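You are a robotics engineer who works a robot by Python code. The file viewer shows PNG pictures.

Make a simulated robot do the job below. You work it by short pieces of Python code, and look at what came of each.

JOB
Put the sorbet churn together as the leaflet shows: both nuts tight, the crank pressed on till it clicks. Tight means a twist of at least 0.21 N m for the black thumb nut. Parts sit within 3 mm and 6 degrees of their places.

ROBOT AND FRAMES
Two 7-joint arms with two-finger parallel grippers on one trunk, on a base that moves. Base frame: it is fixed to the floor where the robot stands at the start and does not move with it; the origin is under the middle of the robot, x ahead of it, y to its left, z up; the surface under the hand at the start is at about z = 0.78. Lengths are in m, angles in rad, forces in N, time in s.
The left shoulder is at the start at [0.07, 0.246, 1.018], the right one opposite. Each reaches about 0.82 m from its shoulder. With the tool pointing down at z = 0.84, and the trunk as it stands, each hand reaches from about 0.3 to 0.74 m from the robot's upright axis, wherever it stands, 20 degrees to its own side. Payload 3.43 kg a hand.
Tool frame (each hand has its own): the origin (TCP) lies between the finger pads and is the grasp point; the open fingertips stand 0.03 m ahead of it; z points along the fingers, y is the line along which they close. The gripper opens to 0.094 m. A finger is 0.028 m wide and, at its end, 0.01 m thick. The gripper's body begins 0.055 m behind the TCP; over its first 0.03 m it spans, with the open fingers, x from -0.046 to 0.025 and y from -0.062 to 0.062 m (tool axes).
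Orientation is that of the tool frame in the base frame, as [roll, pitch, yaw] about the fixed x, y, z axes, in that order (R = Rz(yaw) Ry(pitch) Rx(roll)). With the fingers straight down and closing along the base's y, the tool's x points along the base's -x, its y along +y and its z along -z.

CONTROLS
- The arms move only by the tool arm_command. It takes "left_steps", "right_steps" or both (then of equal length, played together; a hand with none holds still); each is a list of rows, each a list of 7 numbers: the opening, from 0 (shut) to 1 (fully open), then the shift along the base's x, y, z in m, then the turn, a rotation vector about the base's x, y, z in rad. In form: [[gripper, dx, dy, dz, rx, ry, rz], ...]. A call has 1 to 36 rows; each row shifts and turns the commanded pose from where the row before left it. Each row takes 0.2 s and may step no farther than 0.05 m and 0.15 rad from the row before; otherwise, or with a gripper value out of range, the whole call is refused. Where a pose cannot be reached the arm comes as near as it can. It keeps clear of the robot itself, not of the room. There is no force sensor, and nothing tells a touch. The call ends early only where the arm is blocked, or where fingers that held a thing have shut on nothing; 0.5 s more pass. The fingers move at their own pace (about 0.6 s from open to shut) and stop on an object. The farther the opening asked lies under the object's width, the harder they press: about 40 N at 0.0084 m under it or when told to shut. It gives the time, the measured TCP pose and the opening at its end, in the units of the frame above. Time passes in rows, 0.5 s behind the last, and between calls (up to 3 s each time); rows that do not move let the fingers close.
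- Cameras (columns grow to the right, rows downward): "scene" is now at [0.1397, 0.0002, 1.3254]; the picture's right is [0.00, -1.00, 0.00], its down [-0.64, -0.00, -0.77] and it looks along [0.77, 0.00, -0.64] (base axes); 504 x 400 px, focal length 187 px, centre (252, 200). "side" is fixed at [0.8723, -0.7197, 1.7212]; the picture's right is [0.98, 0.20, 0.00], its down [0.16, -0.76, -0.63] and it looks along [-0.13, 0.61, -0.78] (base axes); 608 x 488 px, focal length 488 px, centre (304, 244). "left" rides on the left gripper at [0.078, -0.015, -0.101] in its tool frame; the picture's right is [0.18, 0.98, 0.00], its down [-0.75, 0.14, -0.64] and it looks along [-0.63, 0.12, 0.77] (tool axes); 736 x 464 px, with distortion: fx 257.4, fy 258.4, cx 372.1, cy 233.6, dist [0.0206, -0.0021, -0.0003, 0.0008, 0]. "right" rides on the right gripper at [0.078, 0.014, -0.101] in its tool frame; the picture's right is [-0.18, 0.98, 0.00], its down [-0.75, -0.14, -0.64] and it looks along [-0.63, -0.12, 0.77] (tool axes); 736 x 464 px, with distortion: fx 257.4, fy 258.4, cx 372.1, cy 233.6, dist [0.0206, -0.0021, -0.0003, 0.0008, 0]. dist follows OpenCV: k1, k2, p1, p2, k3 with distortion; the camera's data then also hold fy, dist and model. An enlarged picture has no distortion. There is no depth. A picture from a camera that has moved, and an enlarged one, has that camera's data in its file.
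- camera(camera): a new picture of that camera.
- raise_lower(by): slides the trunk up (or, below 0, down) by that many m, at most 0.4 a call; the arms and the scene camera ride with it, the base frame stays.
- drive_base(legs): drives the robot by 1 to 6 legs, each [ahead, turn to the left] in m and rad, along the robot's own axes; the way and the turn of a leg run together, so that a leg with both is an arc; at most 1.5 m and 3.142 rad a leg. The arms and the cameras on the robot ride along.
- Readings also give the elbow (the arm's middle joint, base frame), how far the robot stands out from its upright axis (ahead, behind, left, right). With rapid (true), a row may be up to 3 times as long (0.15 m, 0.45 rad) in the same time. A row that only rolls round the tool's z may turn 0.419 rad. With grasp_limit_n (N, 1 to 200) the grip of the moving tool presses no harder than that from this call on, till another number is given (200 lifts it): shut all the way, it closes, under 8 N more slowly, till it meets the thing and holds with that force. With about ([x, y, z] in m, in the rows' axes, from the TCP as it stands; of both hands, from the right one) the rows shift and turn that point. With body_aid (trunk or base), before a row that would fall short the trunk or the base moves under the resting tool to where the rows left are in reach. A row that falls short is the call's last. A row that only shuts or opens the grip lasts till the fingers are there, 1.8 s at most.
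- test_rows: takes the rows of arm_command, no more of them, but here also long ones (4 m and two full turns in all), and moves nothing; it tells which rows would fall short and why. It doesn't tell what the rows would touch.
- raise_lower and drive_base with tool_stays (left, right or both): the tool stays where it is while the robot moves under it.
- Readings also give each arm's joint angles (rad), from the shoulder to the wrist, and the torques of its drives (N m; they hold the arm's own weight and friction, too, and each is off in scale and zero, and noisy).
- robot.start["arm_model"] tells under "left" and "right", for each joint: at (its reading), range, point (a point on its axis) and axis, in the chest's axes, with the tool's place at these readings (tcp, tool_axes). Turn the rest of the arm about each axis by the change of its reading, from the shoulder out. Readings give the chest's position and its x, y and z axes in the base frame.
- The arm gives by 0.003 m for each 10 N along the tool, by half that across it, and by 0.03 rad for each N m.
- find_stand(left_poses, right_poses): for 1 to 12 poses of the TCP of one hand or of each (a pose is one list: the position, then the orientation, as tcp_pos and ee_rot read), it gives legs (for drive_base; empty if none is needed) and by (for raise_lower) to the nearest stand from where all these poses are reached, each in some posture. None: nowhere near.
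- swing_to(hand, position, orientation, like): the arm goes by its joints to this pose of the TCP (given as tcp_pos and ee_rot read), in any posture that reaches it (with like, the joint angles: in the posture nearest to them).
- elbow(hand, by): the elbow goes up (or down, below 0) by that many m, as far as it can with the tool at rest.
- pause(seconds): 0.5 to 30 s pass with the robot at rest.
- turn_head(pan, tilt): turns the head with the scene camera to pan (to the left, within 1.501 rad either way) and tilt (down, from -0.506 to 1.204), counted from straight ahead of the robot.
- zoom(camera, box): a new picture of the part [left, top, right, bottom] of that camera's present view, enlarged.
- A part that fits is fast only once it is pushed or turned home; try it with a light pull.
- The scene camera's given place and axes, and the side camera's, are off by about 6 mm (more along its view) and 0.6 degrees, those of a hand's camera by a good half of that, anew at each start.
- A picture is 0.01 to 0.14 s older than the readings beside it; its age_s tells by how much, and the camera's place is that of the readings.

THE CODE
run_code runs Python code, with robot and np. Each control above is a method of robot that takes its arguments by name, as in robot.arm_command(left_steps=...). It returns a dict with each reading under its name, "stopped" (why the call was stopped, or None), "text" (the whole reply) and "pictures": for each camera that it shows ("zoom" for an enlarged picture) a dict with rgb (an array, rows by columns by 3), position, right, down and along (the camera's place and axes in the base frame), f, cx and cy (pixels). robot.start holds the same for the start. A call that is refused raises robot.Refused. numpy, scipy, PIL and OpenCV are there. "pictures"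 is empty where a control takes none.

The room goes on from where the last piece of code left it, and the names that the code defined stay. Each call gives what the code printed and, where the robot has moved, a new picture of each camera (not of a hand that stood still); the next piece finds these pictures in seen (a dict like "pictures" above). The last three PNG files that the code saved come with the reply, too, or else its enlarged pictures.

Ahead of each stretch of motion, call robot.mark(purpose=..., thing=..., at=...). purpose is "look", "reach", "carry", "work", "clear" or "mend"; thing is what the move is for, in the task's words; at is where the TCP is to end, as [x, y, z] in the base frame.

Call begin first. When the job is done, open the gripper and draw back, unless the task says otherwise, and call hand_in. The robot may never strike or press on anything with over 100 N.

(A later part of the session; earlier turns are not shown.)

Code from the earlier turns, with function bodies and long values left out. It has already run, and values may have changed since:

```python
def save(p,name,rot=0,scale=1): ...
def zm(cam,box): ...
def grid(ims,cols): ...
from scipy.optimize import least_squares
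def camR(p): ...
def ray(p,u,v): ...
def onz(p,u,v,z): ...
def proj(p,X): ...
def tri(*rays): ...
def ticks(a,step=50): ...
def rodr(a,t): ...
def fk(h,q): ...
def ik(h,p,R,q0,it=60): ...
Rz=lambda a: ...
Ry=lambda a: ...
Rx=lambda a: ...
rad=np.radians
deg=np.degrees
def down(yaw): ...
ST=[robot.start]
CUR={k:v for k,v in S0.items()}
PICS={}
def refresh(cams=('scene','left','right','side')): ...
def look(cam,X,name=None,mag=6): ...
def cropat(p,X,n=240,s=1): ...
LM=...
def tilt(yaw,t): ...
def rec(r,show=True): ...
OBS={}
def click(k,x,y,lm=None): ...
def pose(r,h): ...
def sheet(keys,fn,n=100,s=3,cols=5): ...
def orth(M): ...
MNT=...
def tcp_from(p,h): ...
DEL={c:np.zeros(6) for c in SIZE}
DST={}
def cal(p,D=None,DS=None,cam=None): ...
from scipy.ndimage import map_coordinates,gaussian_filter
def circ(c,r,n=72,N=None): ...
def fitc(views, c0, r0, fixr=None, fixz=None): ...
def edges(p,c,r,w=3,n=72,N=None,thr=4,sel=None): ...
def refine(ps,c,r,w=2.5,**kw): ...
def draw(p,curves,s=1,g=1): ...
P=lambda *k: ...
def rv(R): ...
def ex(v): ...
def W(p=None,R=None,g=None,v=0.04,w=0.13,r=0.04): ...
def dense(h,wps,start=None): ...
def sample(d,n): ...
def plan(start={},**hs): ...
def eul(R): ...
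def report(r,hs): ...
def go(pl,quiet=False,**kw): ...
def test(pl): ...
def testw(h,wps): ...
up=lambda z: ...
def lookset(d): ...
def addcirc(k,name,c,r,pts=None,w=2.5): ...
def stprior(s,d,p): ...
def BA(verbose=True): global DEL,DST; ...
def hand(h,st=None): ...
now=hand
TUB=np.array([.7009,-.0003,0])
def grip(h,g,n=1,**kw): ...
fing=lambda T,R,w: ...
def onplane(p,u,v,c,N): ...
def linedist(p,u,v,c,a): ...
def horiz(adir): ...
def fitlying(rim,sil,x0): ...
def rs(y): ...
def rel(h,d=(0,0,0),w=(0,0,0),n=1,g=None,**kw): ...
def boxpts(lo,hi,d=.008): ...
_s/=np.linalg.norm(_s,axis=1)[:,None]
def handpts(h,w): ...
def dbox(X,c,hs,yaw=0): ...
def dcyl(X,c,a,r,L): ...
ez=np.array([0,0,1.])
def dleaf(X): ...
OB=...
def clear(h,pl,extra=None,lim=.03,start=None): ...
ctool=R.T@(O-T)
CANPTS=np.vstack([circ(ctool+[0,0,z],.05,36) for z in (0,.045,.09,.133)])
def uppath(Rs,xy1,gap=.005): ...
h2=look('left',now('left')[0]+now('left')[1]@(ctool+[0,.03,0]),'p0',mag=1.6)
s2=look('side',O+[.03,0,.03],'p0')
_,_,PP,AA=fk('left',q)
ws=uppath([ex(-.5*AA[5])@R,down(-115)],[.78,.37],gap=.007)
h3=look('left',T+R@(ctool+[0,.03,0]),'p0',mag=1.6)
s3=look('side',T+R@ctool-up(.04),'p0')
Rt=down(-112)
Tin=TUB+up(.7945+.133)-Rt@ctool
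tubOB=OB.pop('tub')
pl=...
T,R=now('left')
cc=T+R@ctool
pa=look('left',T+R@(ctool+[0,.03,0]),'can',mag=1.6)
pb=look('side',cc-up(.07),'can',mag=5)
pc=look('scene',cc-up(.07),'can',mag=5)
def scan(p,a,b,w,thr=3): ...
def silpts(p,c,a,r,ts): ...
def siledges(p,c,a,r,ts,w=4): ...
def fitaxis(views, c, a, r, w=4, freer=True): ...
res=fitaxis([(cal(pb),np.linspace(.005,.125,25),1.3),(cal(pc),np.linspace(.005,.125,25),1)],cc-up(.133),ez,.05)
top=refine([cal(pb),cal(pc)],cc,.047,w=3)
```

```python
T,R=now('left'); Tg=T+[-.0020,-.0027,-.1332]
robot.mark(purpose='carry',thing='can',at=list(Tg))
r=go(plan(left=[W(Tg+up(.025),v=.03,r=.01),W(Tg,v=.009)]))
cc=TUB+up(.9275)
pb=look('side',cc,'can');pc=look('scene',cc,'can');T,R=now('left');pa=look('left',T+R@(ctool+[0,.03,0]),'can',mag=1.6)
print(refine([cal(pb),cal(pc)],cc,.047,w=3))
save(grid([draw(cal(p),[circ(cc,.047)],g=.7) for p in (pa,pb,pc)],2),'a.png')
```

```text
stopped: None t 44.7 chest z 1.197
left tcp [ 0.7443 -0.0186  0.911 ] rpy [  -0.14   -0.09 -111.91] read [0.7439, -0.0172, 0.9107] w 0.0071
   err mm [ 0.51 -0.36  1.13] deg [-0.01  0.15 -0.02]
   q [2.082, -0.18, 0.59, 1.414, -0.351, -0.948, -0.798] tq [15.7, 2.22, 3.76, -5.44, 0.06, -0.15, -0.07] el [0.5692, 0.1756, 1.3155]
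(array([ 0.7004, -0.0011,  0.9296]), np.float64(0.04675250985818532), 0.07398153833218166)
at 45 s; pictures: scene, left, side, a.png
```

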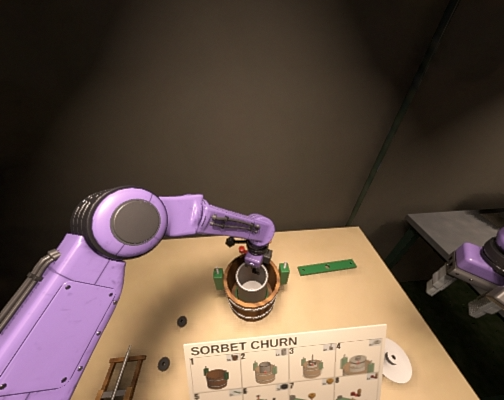

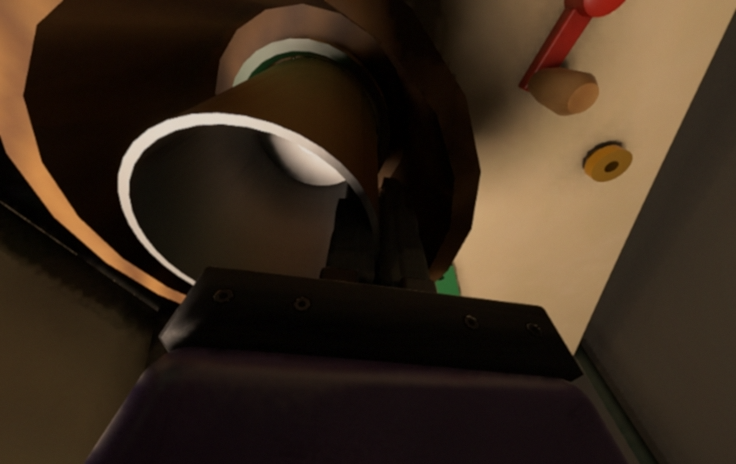

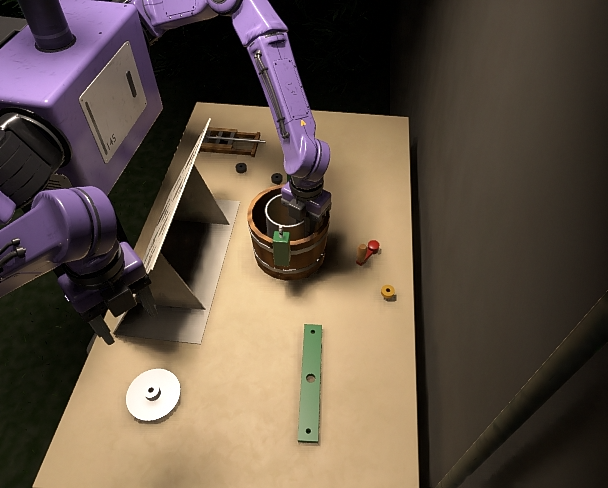

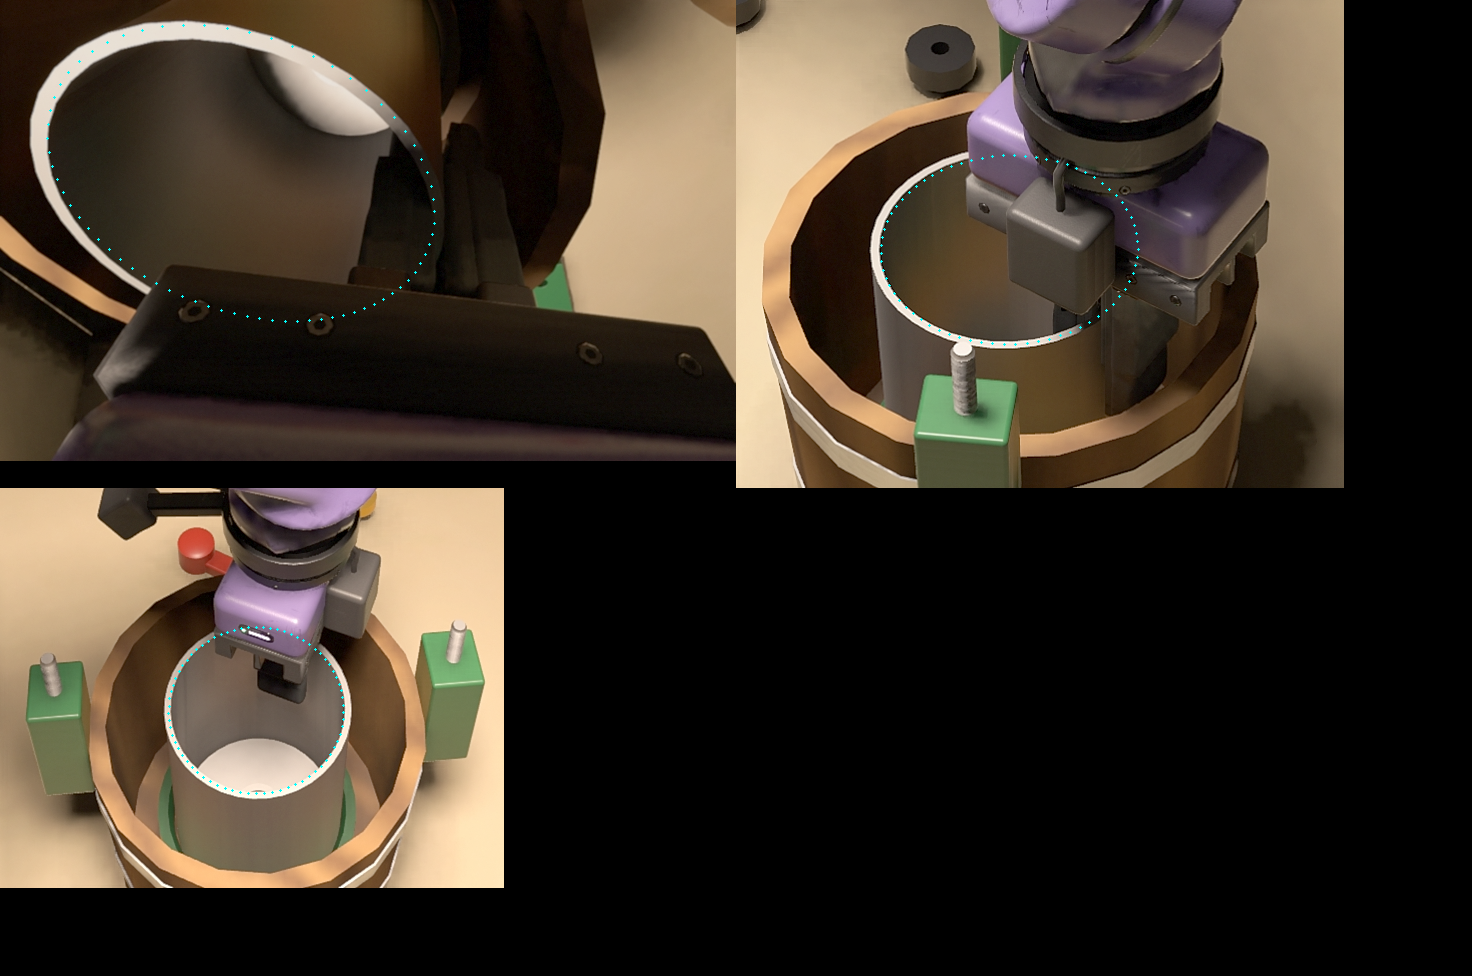

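```python
def toolcam(p):
    h=p['cam'];T,R=tcp_from(p,h);q=cal(p,DEL,{});q['position']=R.T@(q['position']-T)
    for k in('right','down','along'): q[k]=R.T@q[k]
    return q
def mir(r): return r[0]*[1,-1,1],r[1]*[1,-1,1]
for h,pts in dict(left=[((389,242),(352,228)),((324,369),(367,380)),((366,126),(394,120))],right=[((335,247),(316,272)),((329,412),(382,392)),((303,145),(344,151))]).items():
    for u1,u2 in pts: print(h,tri(ray(toolcam(PICS[(0,h,'f1')]),*u1),mir(ray(toolcam(PICS[(0,h,'f-1')]),*u2))))
# dasher axis from silhouettes
pd=[cal(look('side',[.48,.36,.797],'dash')),P(0,'left','dtop'),P(0,'left','dbot'),P(0,'scene','dtop'),P(0,'scene','dbot'),P(1,'scene','dtop')]
top=tri(ray(P(0,'left','dtop'),357,290),ray(P(0,'side','dtop'),312,734.5-488),ray(P(0,'scene','dtop'),240,1170-976))
bot=tri(ray(P(0,'left','dbot'),1077-736,318),ray(P(0,'side','dbot'),1040-736,733-488),ray(P(0,'scene','dbot'),968-736,1170-976))
print(top,bot)
print(tri(ray(P(0,'left','dtop'),599,178),ray(P(0,'side','dtop'),259,675-488),ray(P(0,'scene','dtop'),128,1229-976)))
DB=bot[0].copy();DA=top[0]-DB;DA[2]=0;DA/=np.linalg.norm(DA);DB[2]=.7972;dyaw=deg(np.arctan2(DA[1],DA[0]));print(dyaw)
save(grid([draw(p,silpts(p,DB,DA,.005,np.arange(0,.185,.008)),g=.8) for p in pd],2),'a.png')
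ims=[]
for k in [(0,'side','handleft'),(0,'scene','handleft')]:
    T0,Ra=tcp_from(PICS[(0,'left','f1')],'left'); ims.append(draw(P(*k),[T0+handpts('left',.03)['cam']@Ra.T],g=.6))
save(grid(ims,2),'b.png')
```

```text
left (array([0.0081, 0.0475, 0.0093]), [0.0005, 0.0005])
left (array([-0.0124,  0.0456,  0.0059]), [0.0005, 0.0005])
left (array([0.0137, 0.0471, 0.0287]), [0.0001, 0.0001])
right (array([0.0112, 0.0456, 0.0055]), [0.0012, 0.0012])
right (array([-0.0107,  0.0447,  0.0035]), [0.0001, 0.0001])
right (array([0.0136, 0.0474, 0.0296]), [0.0002, 0.0002])
(array([0.5494, 0.3684, 0.7969]), [0.0003, 0.0002, 0.0005]) (array([0.3503, 0.3507, 0.7991]), [0.0002, 0.0002, 0.0001])
(array([0.5109, 0.4139, 0.7929]), [0.0007, 0.0008, 0.0012])
5.0869445613401405
at 45 s; pictures: a.png, b.png
```

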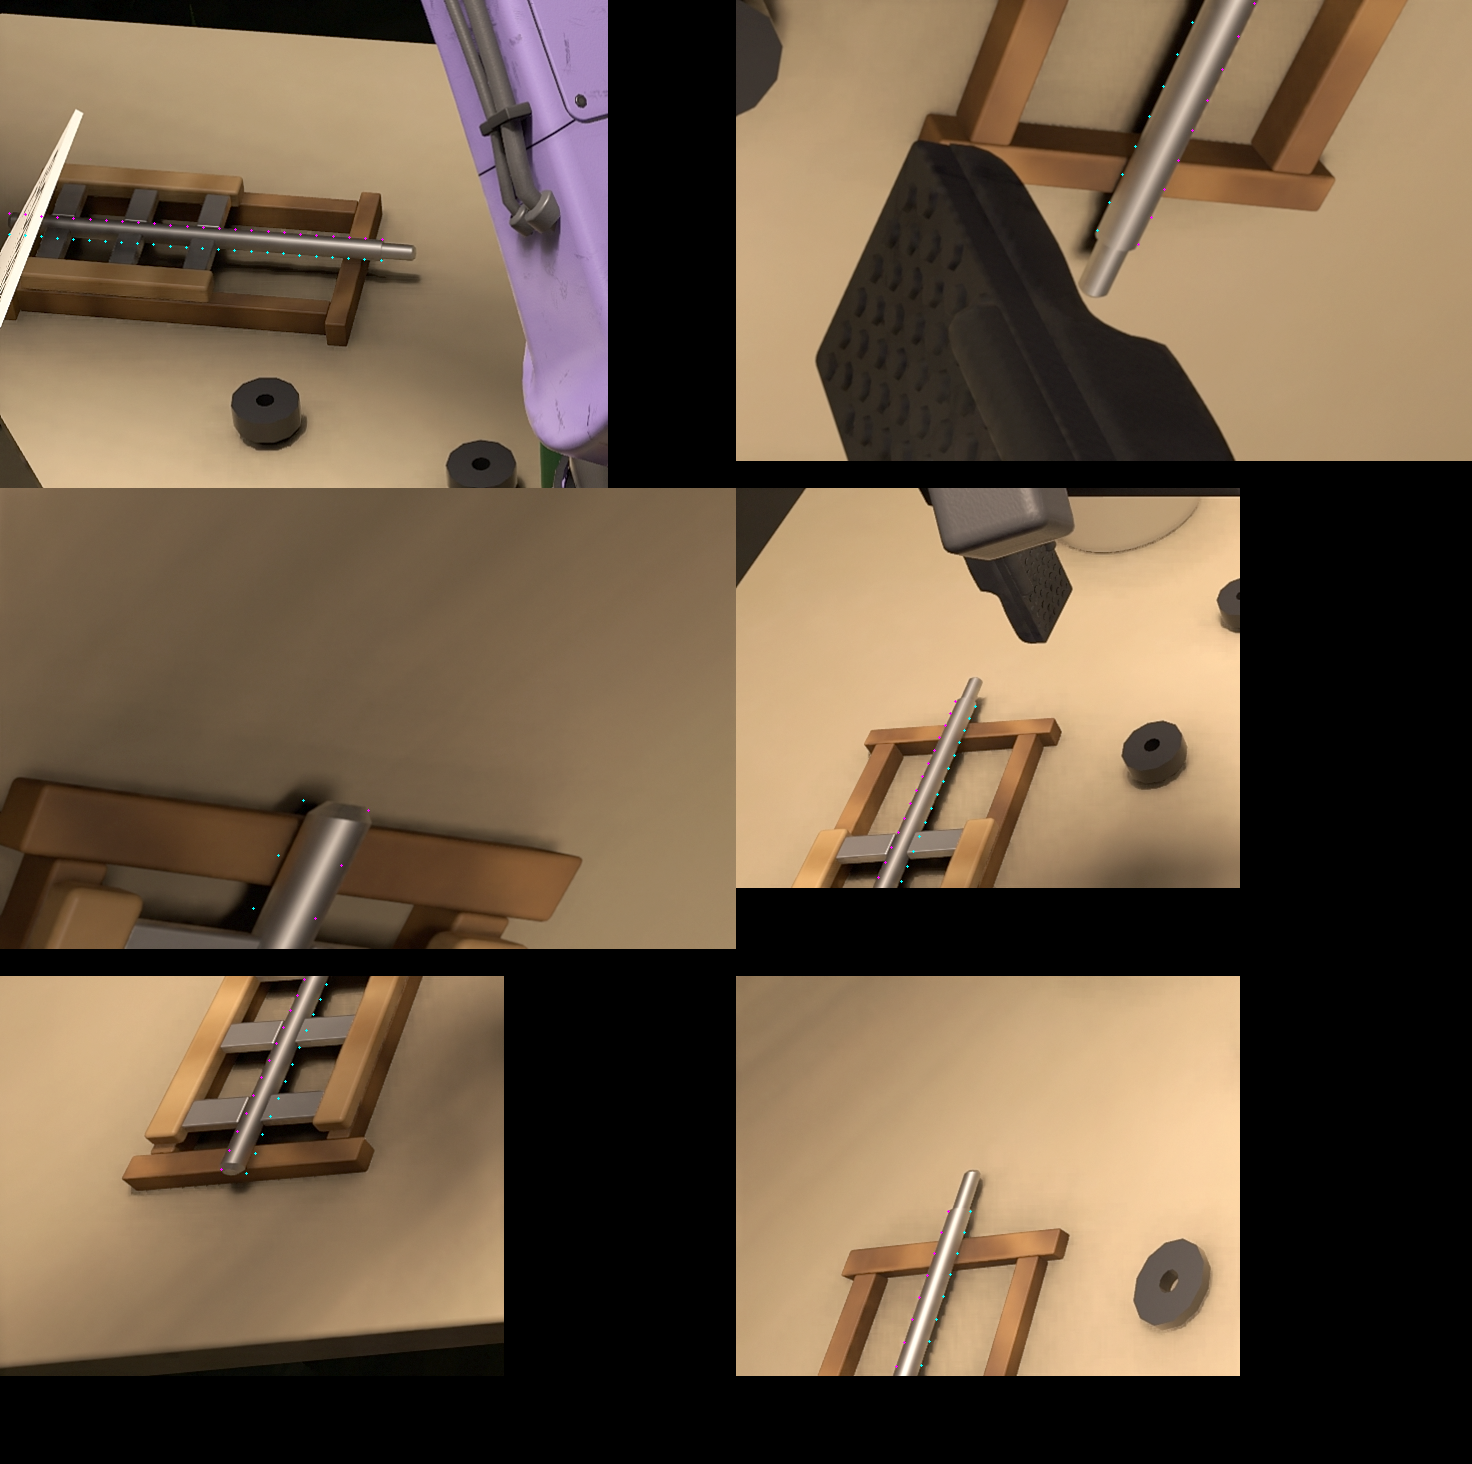

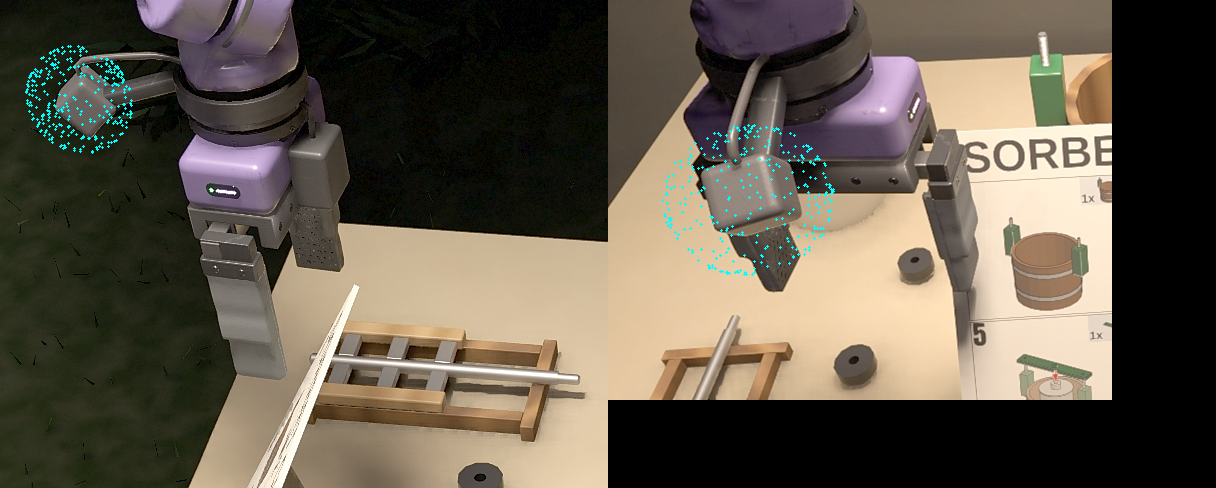

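```python
def fitline(views,c,a,r,w=5,iters=3):
    for it in range(iters):
        e1=np.cross(a,[0,0,1.] if abs(a[2])<.8 else [1.,0,0]);e1/=np.linalg.norm(e1);e2=np.cross(a,e1)
        E=[(p,siledges(p,c,a,r,ts,w*ww*(.65**it))) for p,ts,ww in views]
        def un(x):
            aa=a+e1*x[2]+e2*x[3];return c+e1*x[0]+e2*x[1],aa/np.linalg.norm(aa)
        def res(x):
            cc,aa=un(x); return np.array([abs(linedist(p,u,v,cc,aa))-x[4] for p,pts in E for u,v in pts]+[(x[4]-r)*.3]+list(x[:2]*.02)+list(x[2:4]*.002))*1e3
        s=least_squares(res,[0,0,0,0,r],x_scale=[1e-3,1e-3,1e-2,1e-2,1e-3],loss='soft_l1',f_scale=.15); c,a=un(s.x);r=s.x[4]
    return c,a,r,float(np.median(np.abs(s.fun))),[len(e[1]) for e in E]
a0=top[0]-bot[0];a0/=np.linalg.norm(a0)
f=fitline([(p,np.arange(.004,.182,.003),1) for p in pd],bot[0],a0,.0047,w=4);print(f)
DB,DA=f[0],f[1];dyaw=deg(np.arctan2(DA[1],DA[0]));print(dyaw,DB+DA*.16)
_hp=handpts
def handpts(h,w):
    o=_hp(h,w);o['cam']=_s*.02+[.085,MNT[h][0][1]*1.1,-.111];o['wrist']=_s*.058+[0,0,-.195];return o
Rd=tilt(dyaw,-53); corner=np.array([-.0137,0,.029])
Td=DB+DA*.152-up(.009)-Rd@corner; print(Td)
foot_t=Rd.T@(DB-Td); ax_t=Rd.T@DA
Ru=tilt(4.75,37); Tf=TUB+up(.799)-Ru@foot_t; print(Tf,Ru@ax_t)
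OB['rack']=lambda X:np.minimum.reduce([dbox(X,np.r_[(DB+DA*s)[:2],.786]+Rz(rad(dyaw))@[0,y,0],hs,rad(dyaw)) for s,y,hs in[(.171,0,[.005,.052,.0065]),(.005,0,[.005,.052,.0065]),(.088,.04,[.08,.006,.0065]),(.088,-.04,[.08,.006,.0065])]])
T,R=now('left')
w1=[W(T+up(.125),r=.04),W([.68,.2,1.05],tilt(-50,-20),r=.08),W(Td+[.03,0,.1],Rd,g=.3,r=.04),W(Td+up(.04))]
testw('left',w1+[W(Td),W(Td+up(.06)),W([.68,.34,1.12],tilt(0,10)),W([.68,.25,1.19],Ru),W([Tf[0],Tf[1],1.19]),W(Tf)])
pl=plan(left=w1+[W(Td)]);test(pl);clear('left',pl)
st=(Tf+up(.2),Ru);clear('left',plan(start=dict(left=st),left=[W(Tf)]),start=st,lim=.06)
```

```text
(array([0.3501, 0.3525, 0.7968]), array([0.9971, 0.0766, 0.0026]), np.float64(0.00498996799168468), 0.0913207799958589, [81, 37, 10, 66, 48, 37])
4.394405214359441 [0.5096 0.3648 0.7973]
[0.5165 0.3653 0.8166]
[ 0.6812 -0.0019  0.9659] [-0.0026 -0.0002  1.    ]
every row is in reach
24 rows: every row is in reach
clear: {('fing', 'tub'): (-0.0302, 0), ('fing', 'posts'): (0.023, 8), ('fing', 'rack'): (0.0047, 23), ('fing', 'dasher'): (0.0089, 23), ('fing', 'table'): (0.0074, 23)}
clear: {('cam', 'leaf'): (0.0225, 4), ('fing', 'tub'): (0.0155, 6), ('wrist', 'leaf'): (0.0426, 6), ('body', 'leaf'): (0.0561, 6)}
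at 45 s; pictures: scene, side
```

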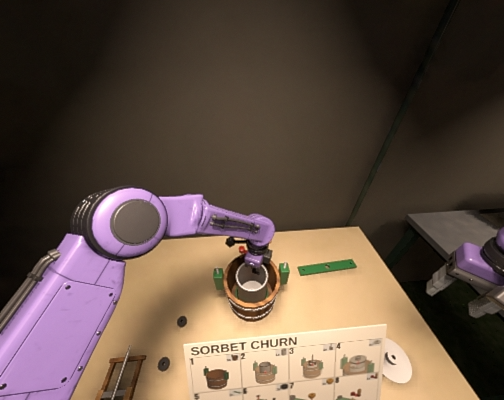

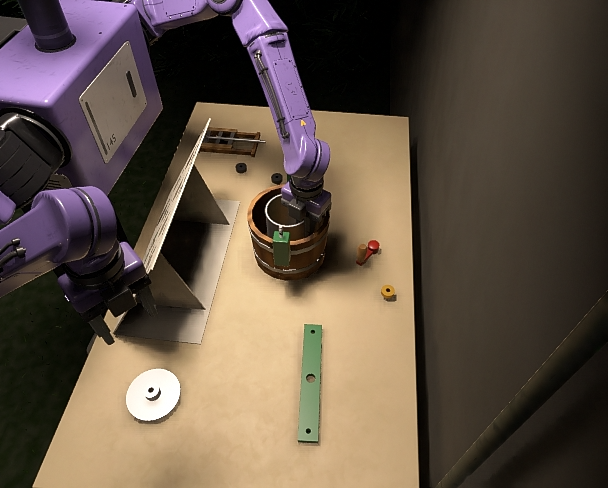

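```python
T,R=now('left')
robot.mark(purpose='clear',thing='can',at=list(T+up(.06)))
r=go({'left_steps':[[0,0,0,-.0012,0,0,0],[.17,0,0,0,0,0,0]]},quiet=True)
print(r['left_gripper_width'])
cc=TUB+up(.928);pb=look('side',cc,'can');pc=look('scene',cc,'can');print(refine([cal(pb),cal(pc)],cc,.047,w=3))
if r['left_gripper_width']>.013:
    w1=[W(T+up(.145),r=.05),W([.68,.2,1.06],tilt(-50,-20),r=.08),W(Td+[.02,0,.1],Rd,g=.3,r=.04),W(Td+up(.035))]
    robot.mark(purpose='reach',thing='dasher',at=list(Td))
    r=go(plan(left=w1))
    pb=look('side',cc,'can');pc=look('scene',cc,'can');print(refine([cal(pb),cal(pc)],cc,.047,w=3))
    T,R=now('left');pa=cal(look('left',DB+DA*.13,'dash',mag=2))
    save(grid([draw(pa,silpts(pa,DB,DA,.005,np.arange(0,.185,.008))+[fing(T,R,r['left_gripper_width'])],g=.7),pb['rgb'],pc['rgb']],2),'a.png')
```

```text
0.0162
(array([ 0.7006, -0.001 ,  0.9292]), np.float64(0.04674305015969782), 0.1162210809931355)
stopped: None t 50.7 chest z 1.1977
left tcp [0.5166 0.3647 0.8501] rpy [ 0.04 53.17  4.38] read [0.5166, 0.3649, 0.8503] w 0.029
   err mm [ 0.05 -0.61 -1.57] deg [ 0.01  0.17 -0.04]
   q [1.976, 0.218, -0.218, 1.754, 0.269, -1.325, 0.201] tq [13.38, -1.67, -0.32, -1.33, -0.22, -0.6, -0.1] el [0.5812, 0.3138, 1.2816]
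(array([ 0.7006, -0.001 ,  0.9293]), np.float64(0.04678546758431415), 0.09137423447874715)
at 51 s; pictures: scene, left, side, a.png
```

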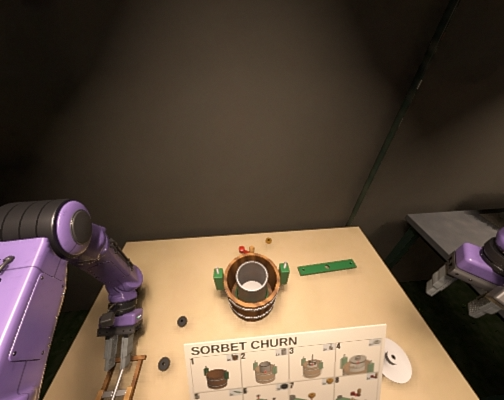

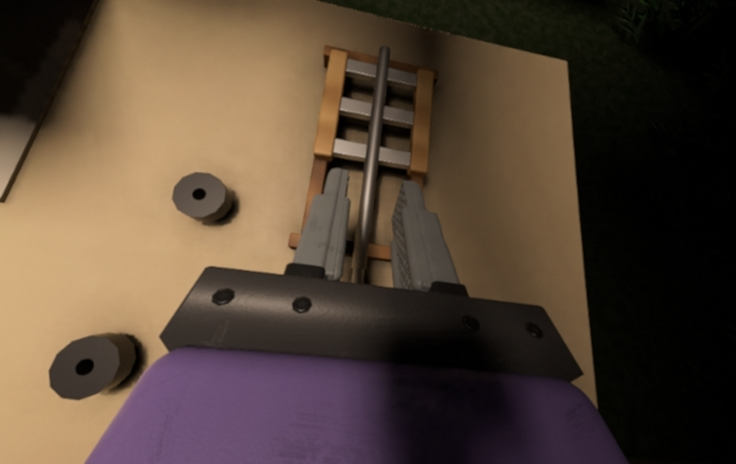

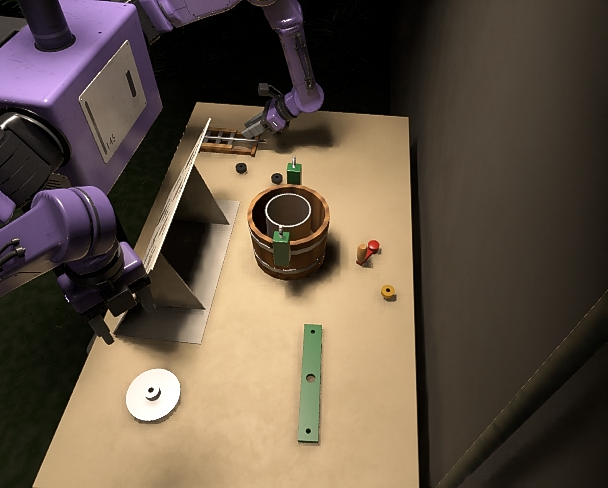

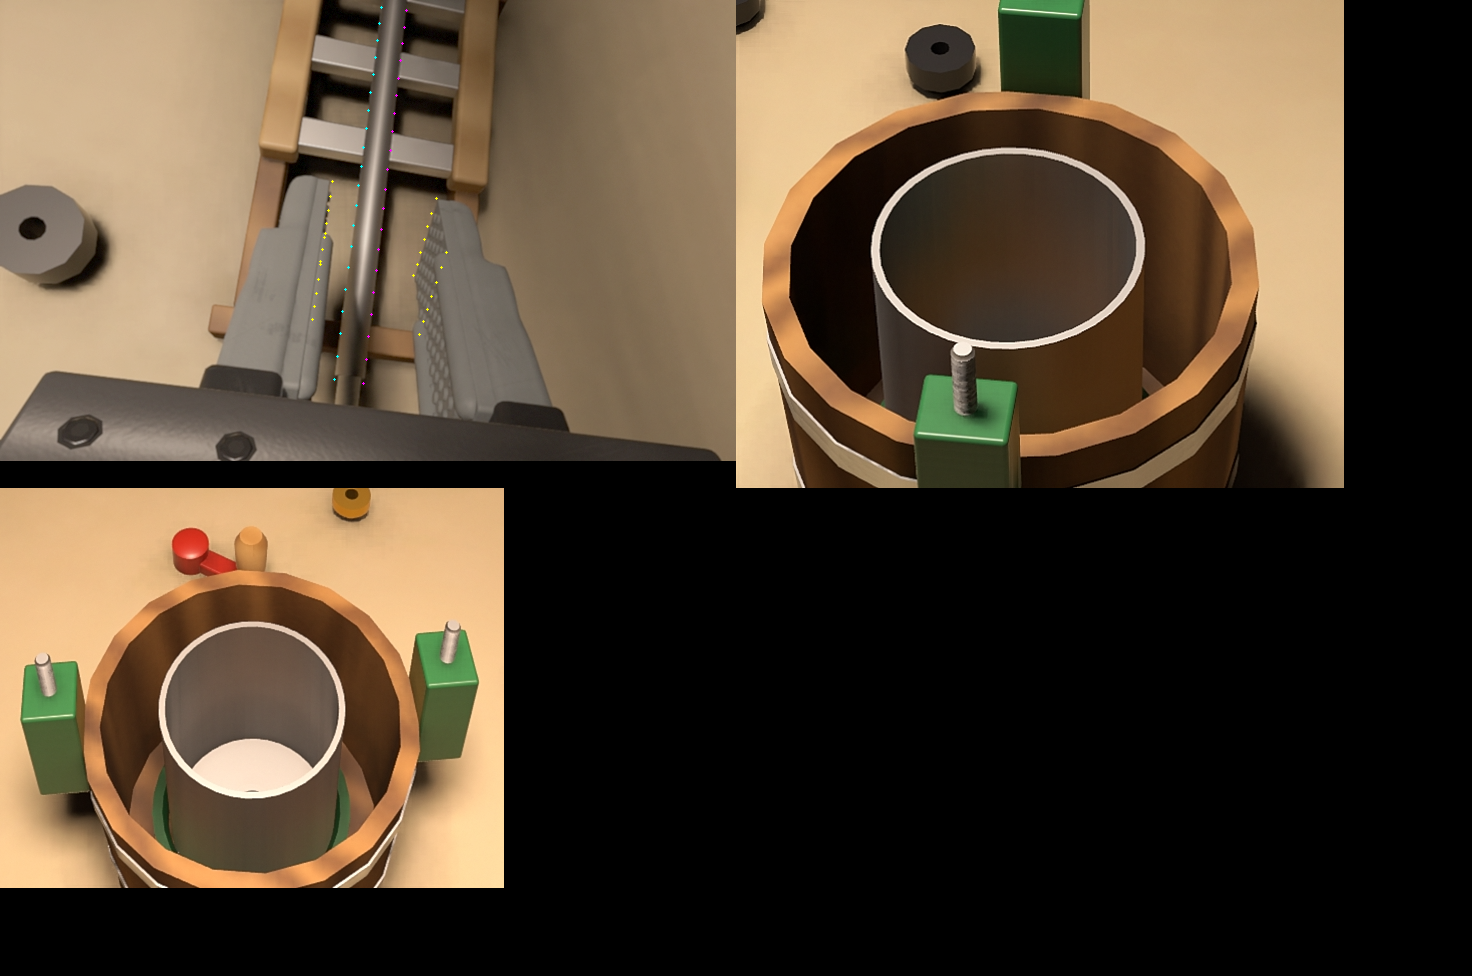

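```python
def findc(cam,name,r,w=None,mag=6,X=None):
    # image position of a small level circle's centre
    X=LM[name] if X is None else X
    p0=look(cam,X,name,mag=mag);p=cal(p0); c=np.array(X,float)
    uv=proj(p,circ(c,r,48)); t=np.roll(uv,-1,0)-np.roll(uv,1,0); nr=np.c_[t[:,1],-t[:,0]]; nr/=np.linalg.norm(nr,axis=1)[:,None]
    g=gaussian_filter(np.log(p['rgb'].astype(float).mean(2)+8),1.0); gy,gx=np.gradient(g)
    w=w or int(.003*p['f']/((c-p['position'])@p['along']))+2; best=(0,0,0)
    dd=np.arange(-w,w+1);DX,DY=np.meshgrid(dd,dd); U=uv[:,0]+DX.ravel()[:,None]-.5;V=uv[:,1]+DY.ravel()[:,None]-.5
    sc=np.abs((map_coordinates(gx,[V,U],order=1)*nr[:,0]+map_coordinates(gy,[V,U],order=1)*nr[:,1]).mean(1)); j=sc.argmax()
    c=onz(p,*(proj(p,c)[0]+[DX.ravel()[j],DY.ravel()[j]]),c[2])
    c,r2,e=refine([p],c,r,w=3,fixz=c[2])
    return p0,proj(p,c)[0],c,r2,e
def localize(h,obs,extra=None):
    st=len(ST)-1; T0,Ra=now(h)
    def res(d):
        o=[stprior((st,h),d,obs[0][0])]+[(proj(cal(p,DEL,{(st,h):d}),X)[0]-uv)/(0.00025*p['f']/np.linalg.norm(X-p['position'])) for p,uv,X in obs]
        if extra: o.append(extra({(st,h):d}))
        return np.concatenate(o)
    s=least_squares(res,DST[(st,h)],x_scale=1e-3);DST[(st,h)]=s.x;T,R=now(h)
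    print('localized',h,T,eul(R),'shift',((T-T0)*1e3).round(2),'res',s.fun[12:20].round(1))
obs=[]
for n_ in ['nut1','nut2']:
    p0,uv,c,r2,e=findc('left',n_,.004);print(n_,(c-LM[n_])*1e3,r2,e);obs.append((p0,uv,LM[n_]));OBS[((p0['st'],'left',n_),n_)]=tuple(uv)
localize('left',obs)
robot.mark(purpose='reach',thing='dasher',at=list(Td))
r=go(plan(left=[W(Td,Rd,v=.018)]))
obs=[]
for n_ in ['nut1']:
    p0,uv,c,r2,e=findc('left',n_,.004);print(n_,(c-LM[n_])*1e3,r2,e);obs.append((p0,uv,LM[n_]))
localize('left',obs)
T,R=now('left');pa=cal(look('left',DB+DA*.13,'dash',mag=2));ps=cal(look('side',DB+DA*.13,'dash'))
save(grid([draw(p,silpts(p,DB,DA,.005,np.arange(0,.185,.008))+[fing(T,R,r['left_gripper_width'])],g=.7) for p in (pa,ps)],2),'a.png')
```

```text
nut1 [-2.1244  0.2807  0.    ] 0.004196866143071516 0.03402771637080106
nut2 [-2.2975  0.1387  0.    ] 0.004216133564266488 0.03385706624662536
localized left [0.5185 0.3646 0.8503] [ 0.02 53.13  4.43] shift [ 1.94 -0.09  0.2 ] res [-0.4  0.3  0.2  0.6]
stopped: None t 51.7 chest z 1.1977
left tcp [0.5152 0.3663 0.8175] rpy [-0.12 53.11  4.24] read [0.5147, 0.366, 0.818] w 0.029
   err mm [-1.28  0.95  0.85] deg [-0.08  0.1  -0.06]
   q [1.868, 0.232, -0.194, 1.676, 0.264, -1.29, 0.19] tq [13.55, -1.47, -0.42, -1.14, -0.23, -0.58, -0.11] el [0.5872, 0.3132, 1.2523]
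nut1 [-1.4476  0.7407  0.    ] 0.004211901141400613 0.03756238765256336
localized left [0.5165 0.3656 0.8175] [-0.14 53.09  4.25] shift [ 1.26 -0.64  0.05] res [-0.5  0.6]
at 52 s; pictures: scene, left, side, a.png
```

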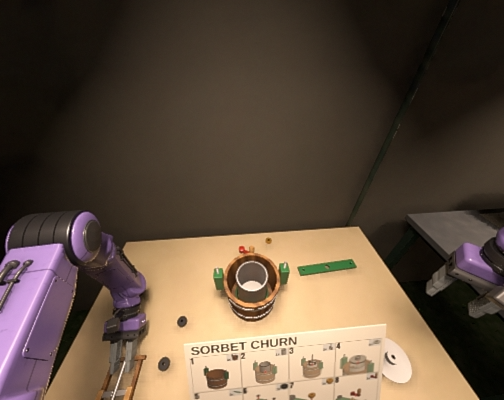

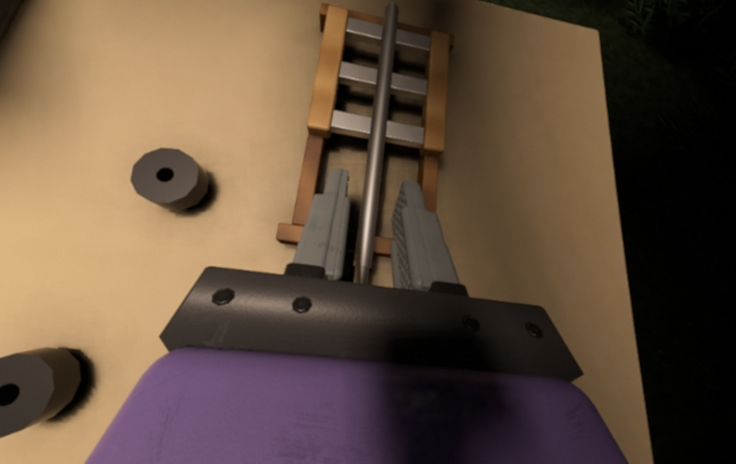

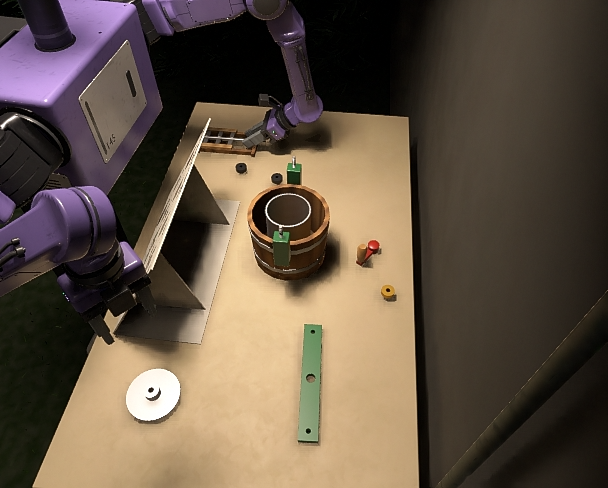

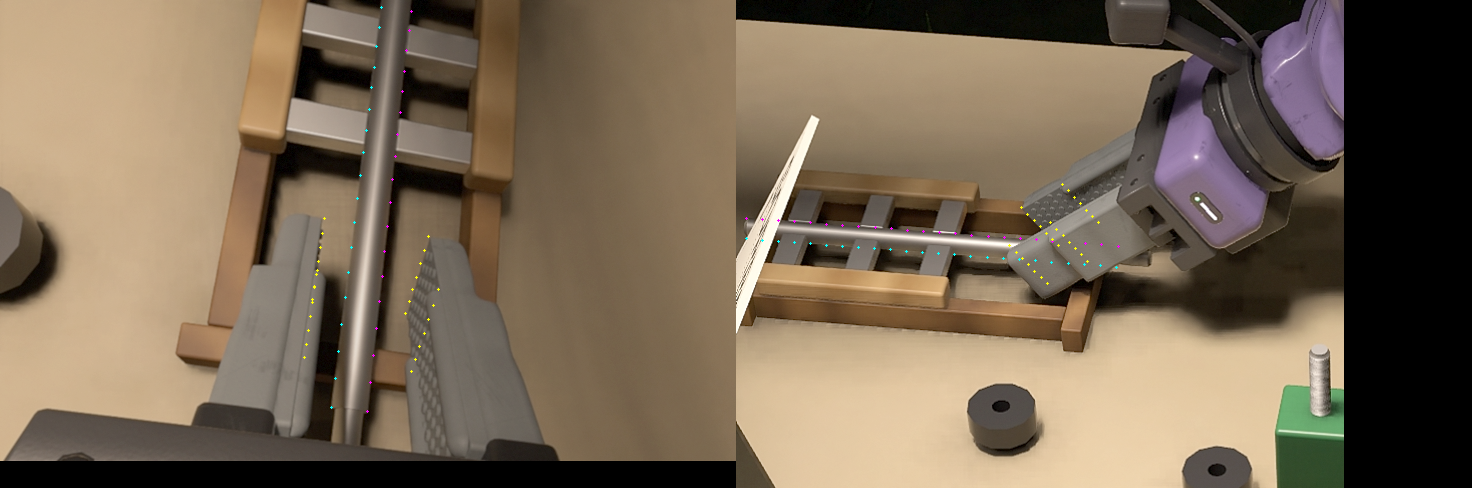

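```python
r=go({'left_steps':[[0,0,0,-.001,0,0,0],[0,0,0,0,0,0,0]]})
h0=CUR['left']['rgb']; T,R=now('left')
obs=[]
p0,uv,c,r2,e=findc('left','nut1',.0042);localize('left',[(p0,uv,LM['nut1'])]); T,R=now('left')
foot_t=R.T@(DB-T); ax_t=R.T@DA; print(foot_t,ax_t)
if .006<r['left_gripper_width']<.0115:
    robot.mark(purpose='carry',thing='dasher',at=list(Tf))
    r=rel('left',up(.012),n=2)
    ps=look('side',DB+DA*.11,'dash')
    save(grid([h0,CUR['left']['rgb'],ps['rgb']],2),'a.png')
```

```text
stopped: None t 52.2 chest z 1.1977
left tcp [0.5155 0.3663 0.8173] rpy [-0.13 53.17  4.23] read [0.515, 0.366, 0.8178] w 0.0092
   err mm [-1.05  0.99  0.67] deg [-0.09  0.17 -0.06]
   q [1.866, 0.232, -0.194, 1.674, 0.264, -1.29, 0.19] tq [12.23, -1.33, 0.25, -1.46, -0.01, -0.4, -0.01] el [0.5872, 0.3132, 1.2523]
localized left [0.5167 0.3657 0.8174] [-0.15 53.15  4.25] shift [ 1.25 -0.63  0.04] res [-0.5  0.6]
[ 0.0838 -0.0004  0.1461] [-0.5975  0.0005 -0.8018]
stopped: None t 53.1 chest z 1.1976
left tcp [0.5155 0.3654 0.8281] rpy [ 0.04 52.8   4.3 ] read [0.5155, 0.3648, 0.8279] w 0.0092
   err mm [-1.21 -0.31 -1.29] deg [ 0.14 -0.34 -0.1 ]
   q [1.908, 0.229, -0.204, 1.709, 0.26, -1.29, 0.188] tq [13.56, -2.15, -0.35, -1.17, -0.16, -1.05, 0.0] el [0.5884, 0.3166, 1.2668]
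at 53 s; pictures: scene, left, side, a.png
```

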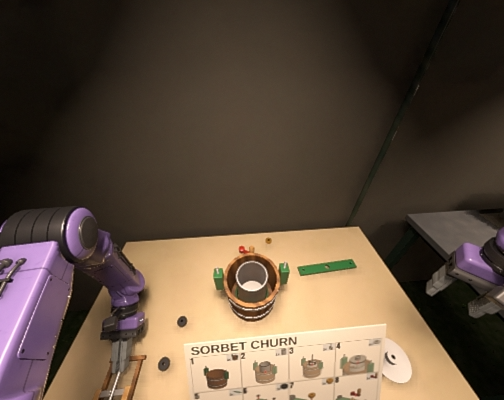

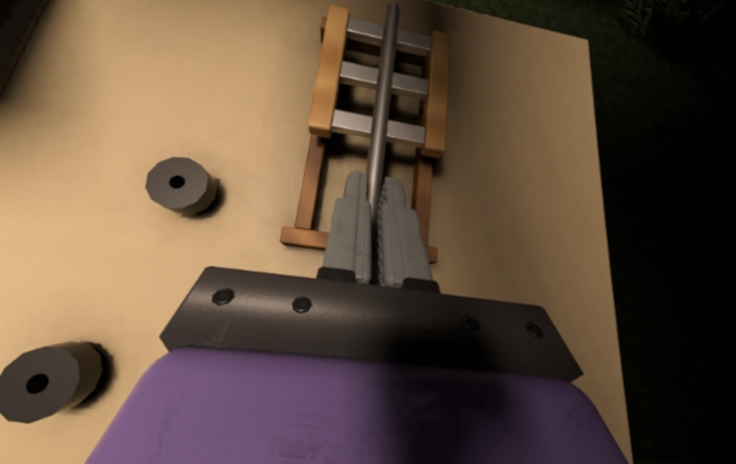

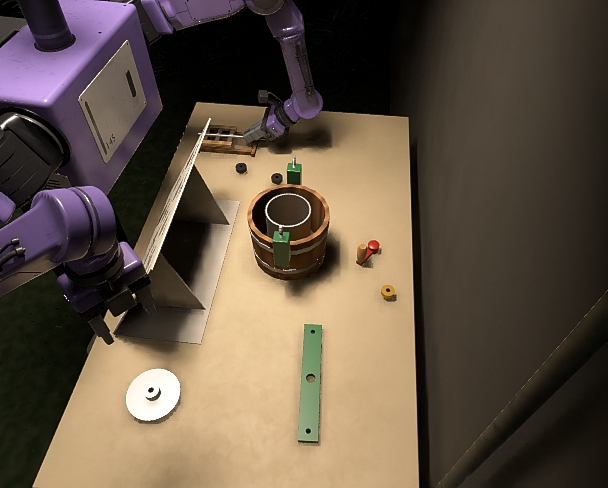

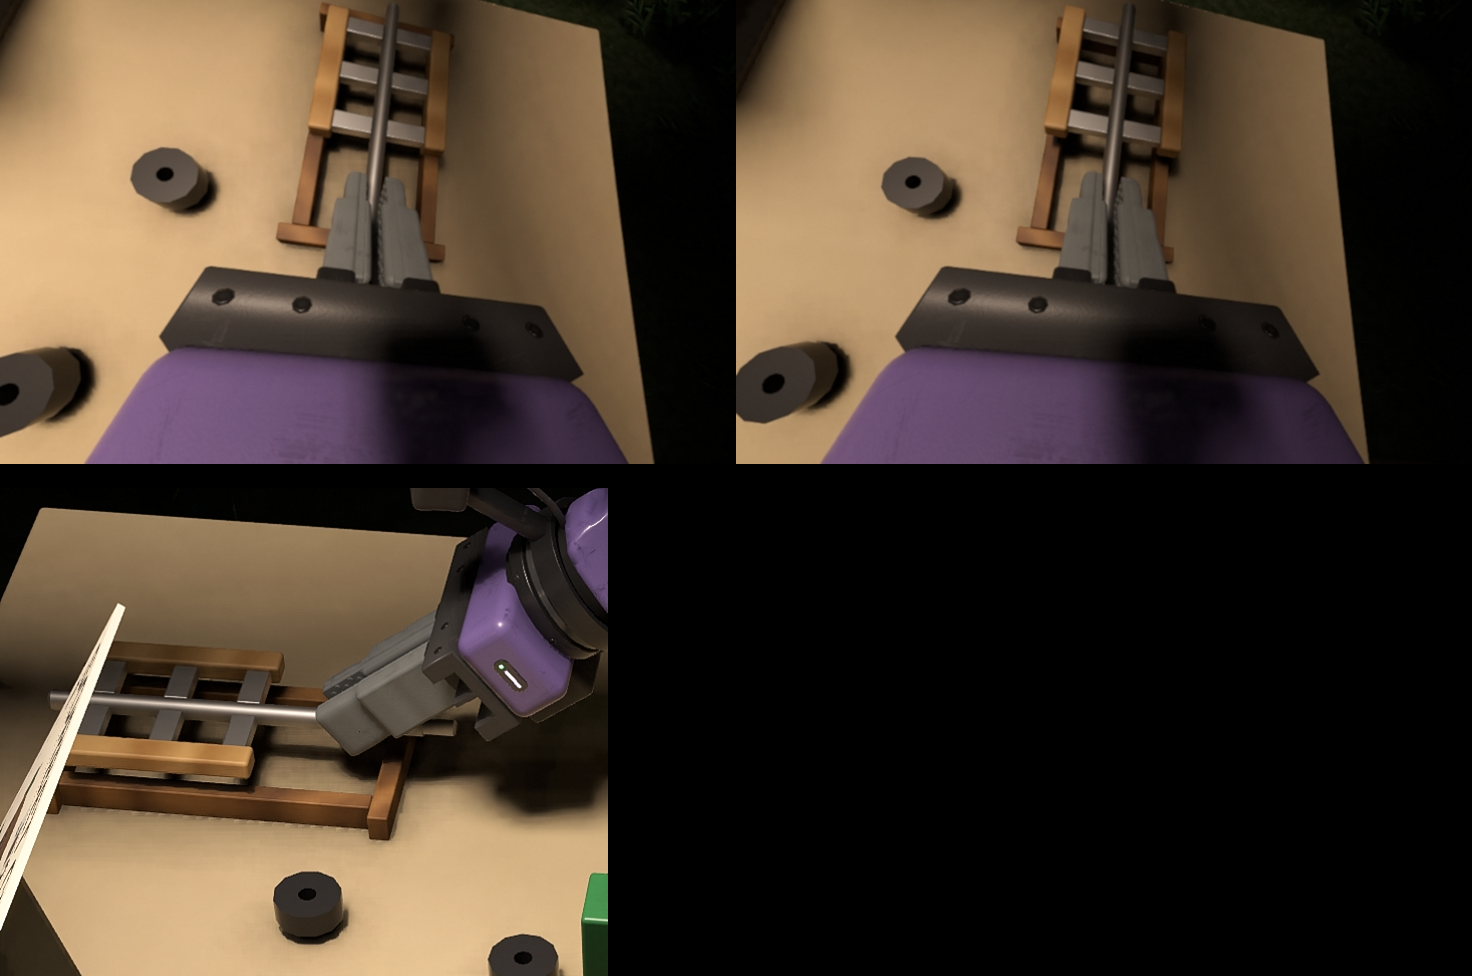

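```python
OB.pop('dasher')
yt=np.array([0,1.,0]);DPTS=np.vstack([[foot_t+ax_t*s for s in np.arange(0,.2,.01)]]+[[foot_t+ax_t*s+yt*y for s in np.arange(.015,.112,.008)] for y in(-.044,.044)])
CANC=np.array([.7006,-.0008,0])
Ru=tilt(4.75,36.8); Tf=CANC+up(.799)-Ru@foot_t; print(Tf,Ru@ax_t)
T,R=now('left')
w=[W(T+[.01,0,.04],r=.02),W([.66,.345,1.08],tilt(4,8),r=.08),W([.685,.24,1.2],Ru,r=.06),W([Tf[0],Tf[1],1.2],r=.04),W(Tf+up(.15),v=.03)]
pl=plan(left=w);test(pl);clear('left',pl,extra=DPTS);testw('left',w+[W(Tf)])
```

```text
[ 0.6803 -0.0021  0.9662] [-0.0019  0.0004  1.    ]
23 rows: every row is in reach
clear: {('fing', 'table'): (0.0255, 0), ('fing', 'rack'): (0.0188, 0), ('held', 'rack'): (0.0208, 0)}
every row is in reach
at 53 s; pictures: scene, side
```

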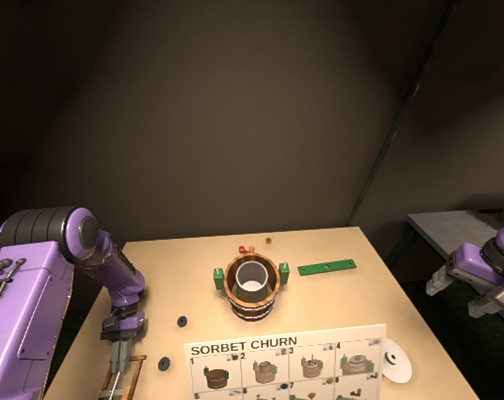

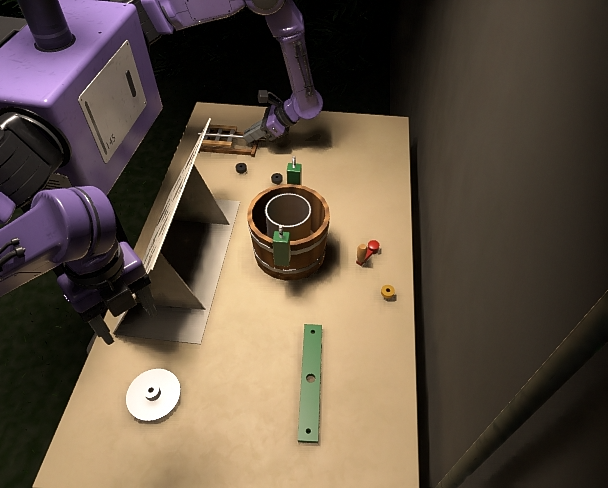

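```python
robot.mark(purpose='carry',thing='dasher',at=list(Tf))
r=go(pl)
T,R=now('left');F=T+R@foot_t;A=R@ax_t
pa=cal(look('left',F+A*.05,'dash',mag=2));ps=cal(look('side',F+A*.06,'dash',mag=5.5));pc=cal(look('scene',F+A*.05,'dash'))
save(grid([draw(p,silpts(p,F,A,.005,np.arange(0,.185,.008))+[circ(CANC+up(.9293),.047)],g=.7) for p in (pa,ps,pc)],2),'a.png')
```

```text
stopped: None t 59.3 chest z 1.1974
left tcp [0.679  0.0002 1.1172] rpy [ -0.07 -36.27   4.79] read [0.6783, 0.0008, 1.1172] w 0.0092
   err mm [-1.27  2.26  1.02] deg [-0.1   0.52 -0.  ]
   q [2.501, 0.223, 1.066, 2.091, -1.14, -1.302, 2.208] tq [11.24, 2.45, 4.42, -5.69, -0.66, -0.42, -0.03] el [0.4947, 0.2833, 1.4206]
at 59 s; pictures: scene, left, side, a.png
```

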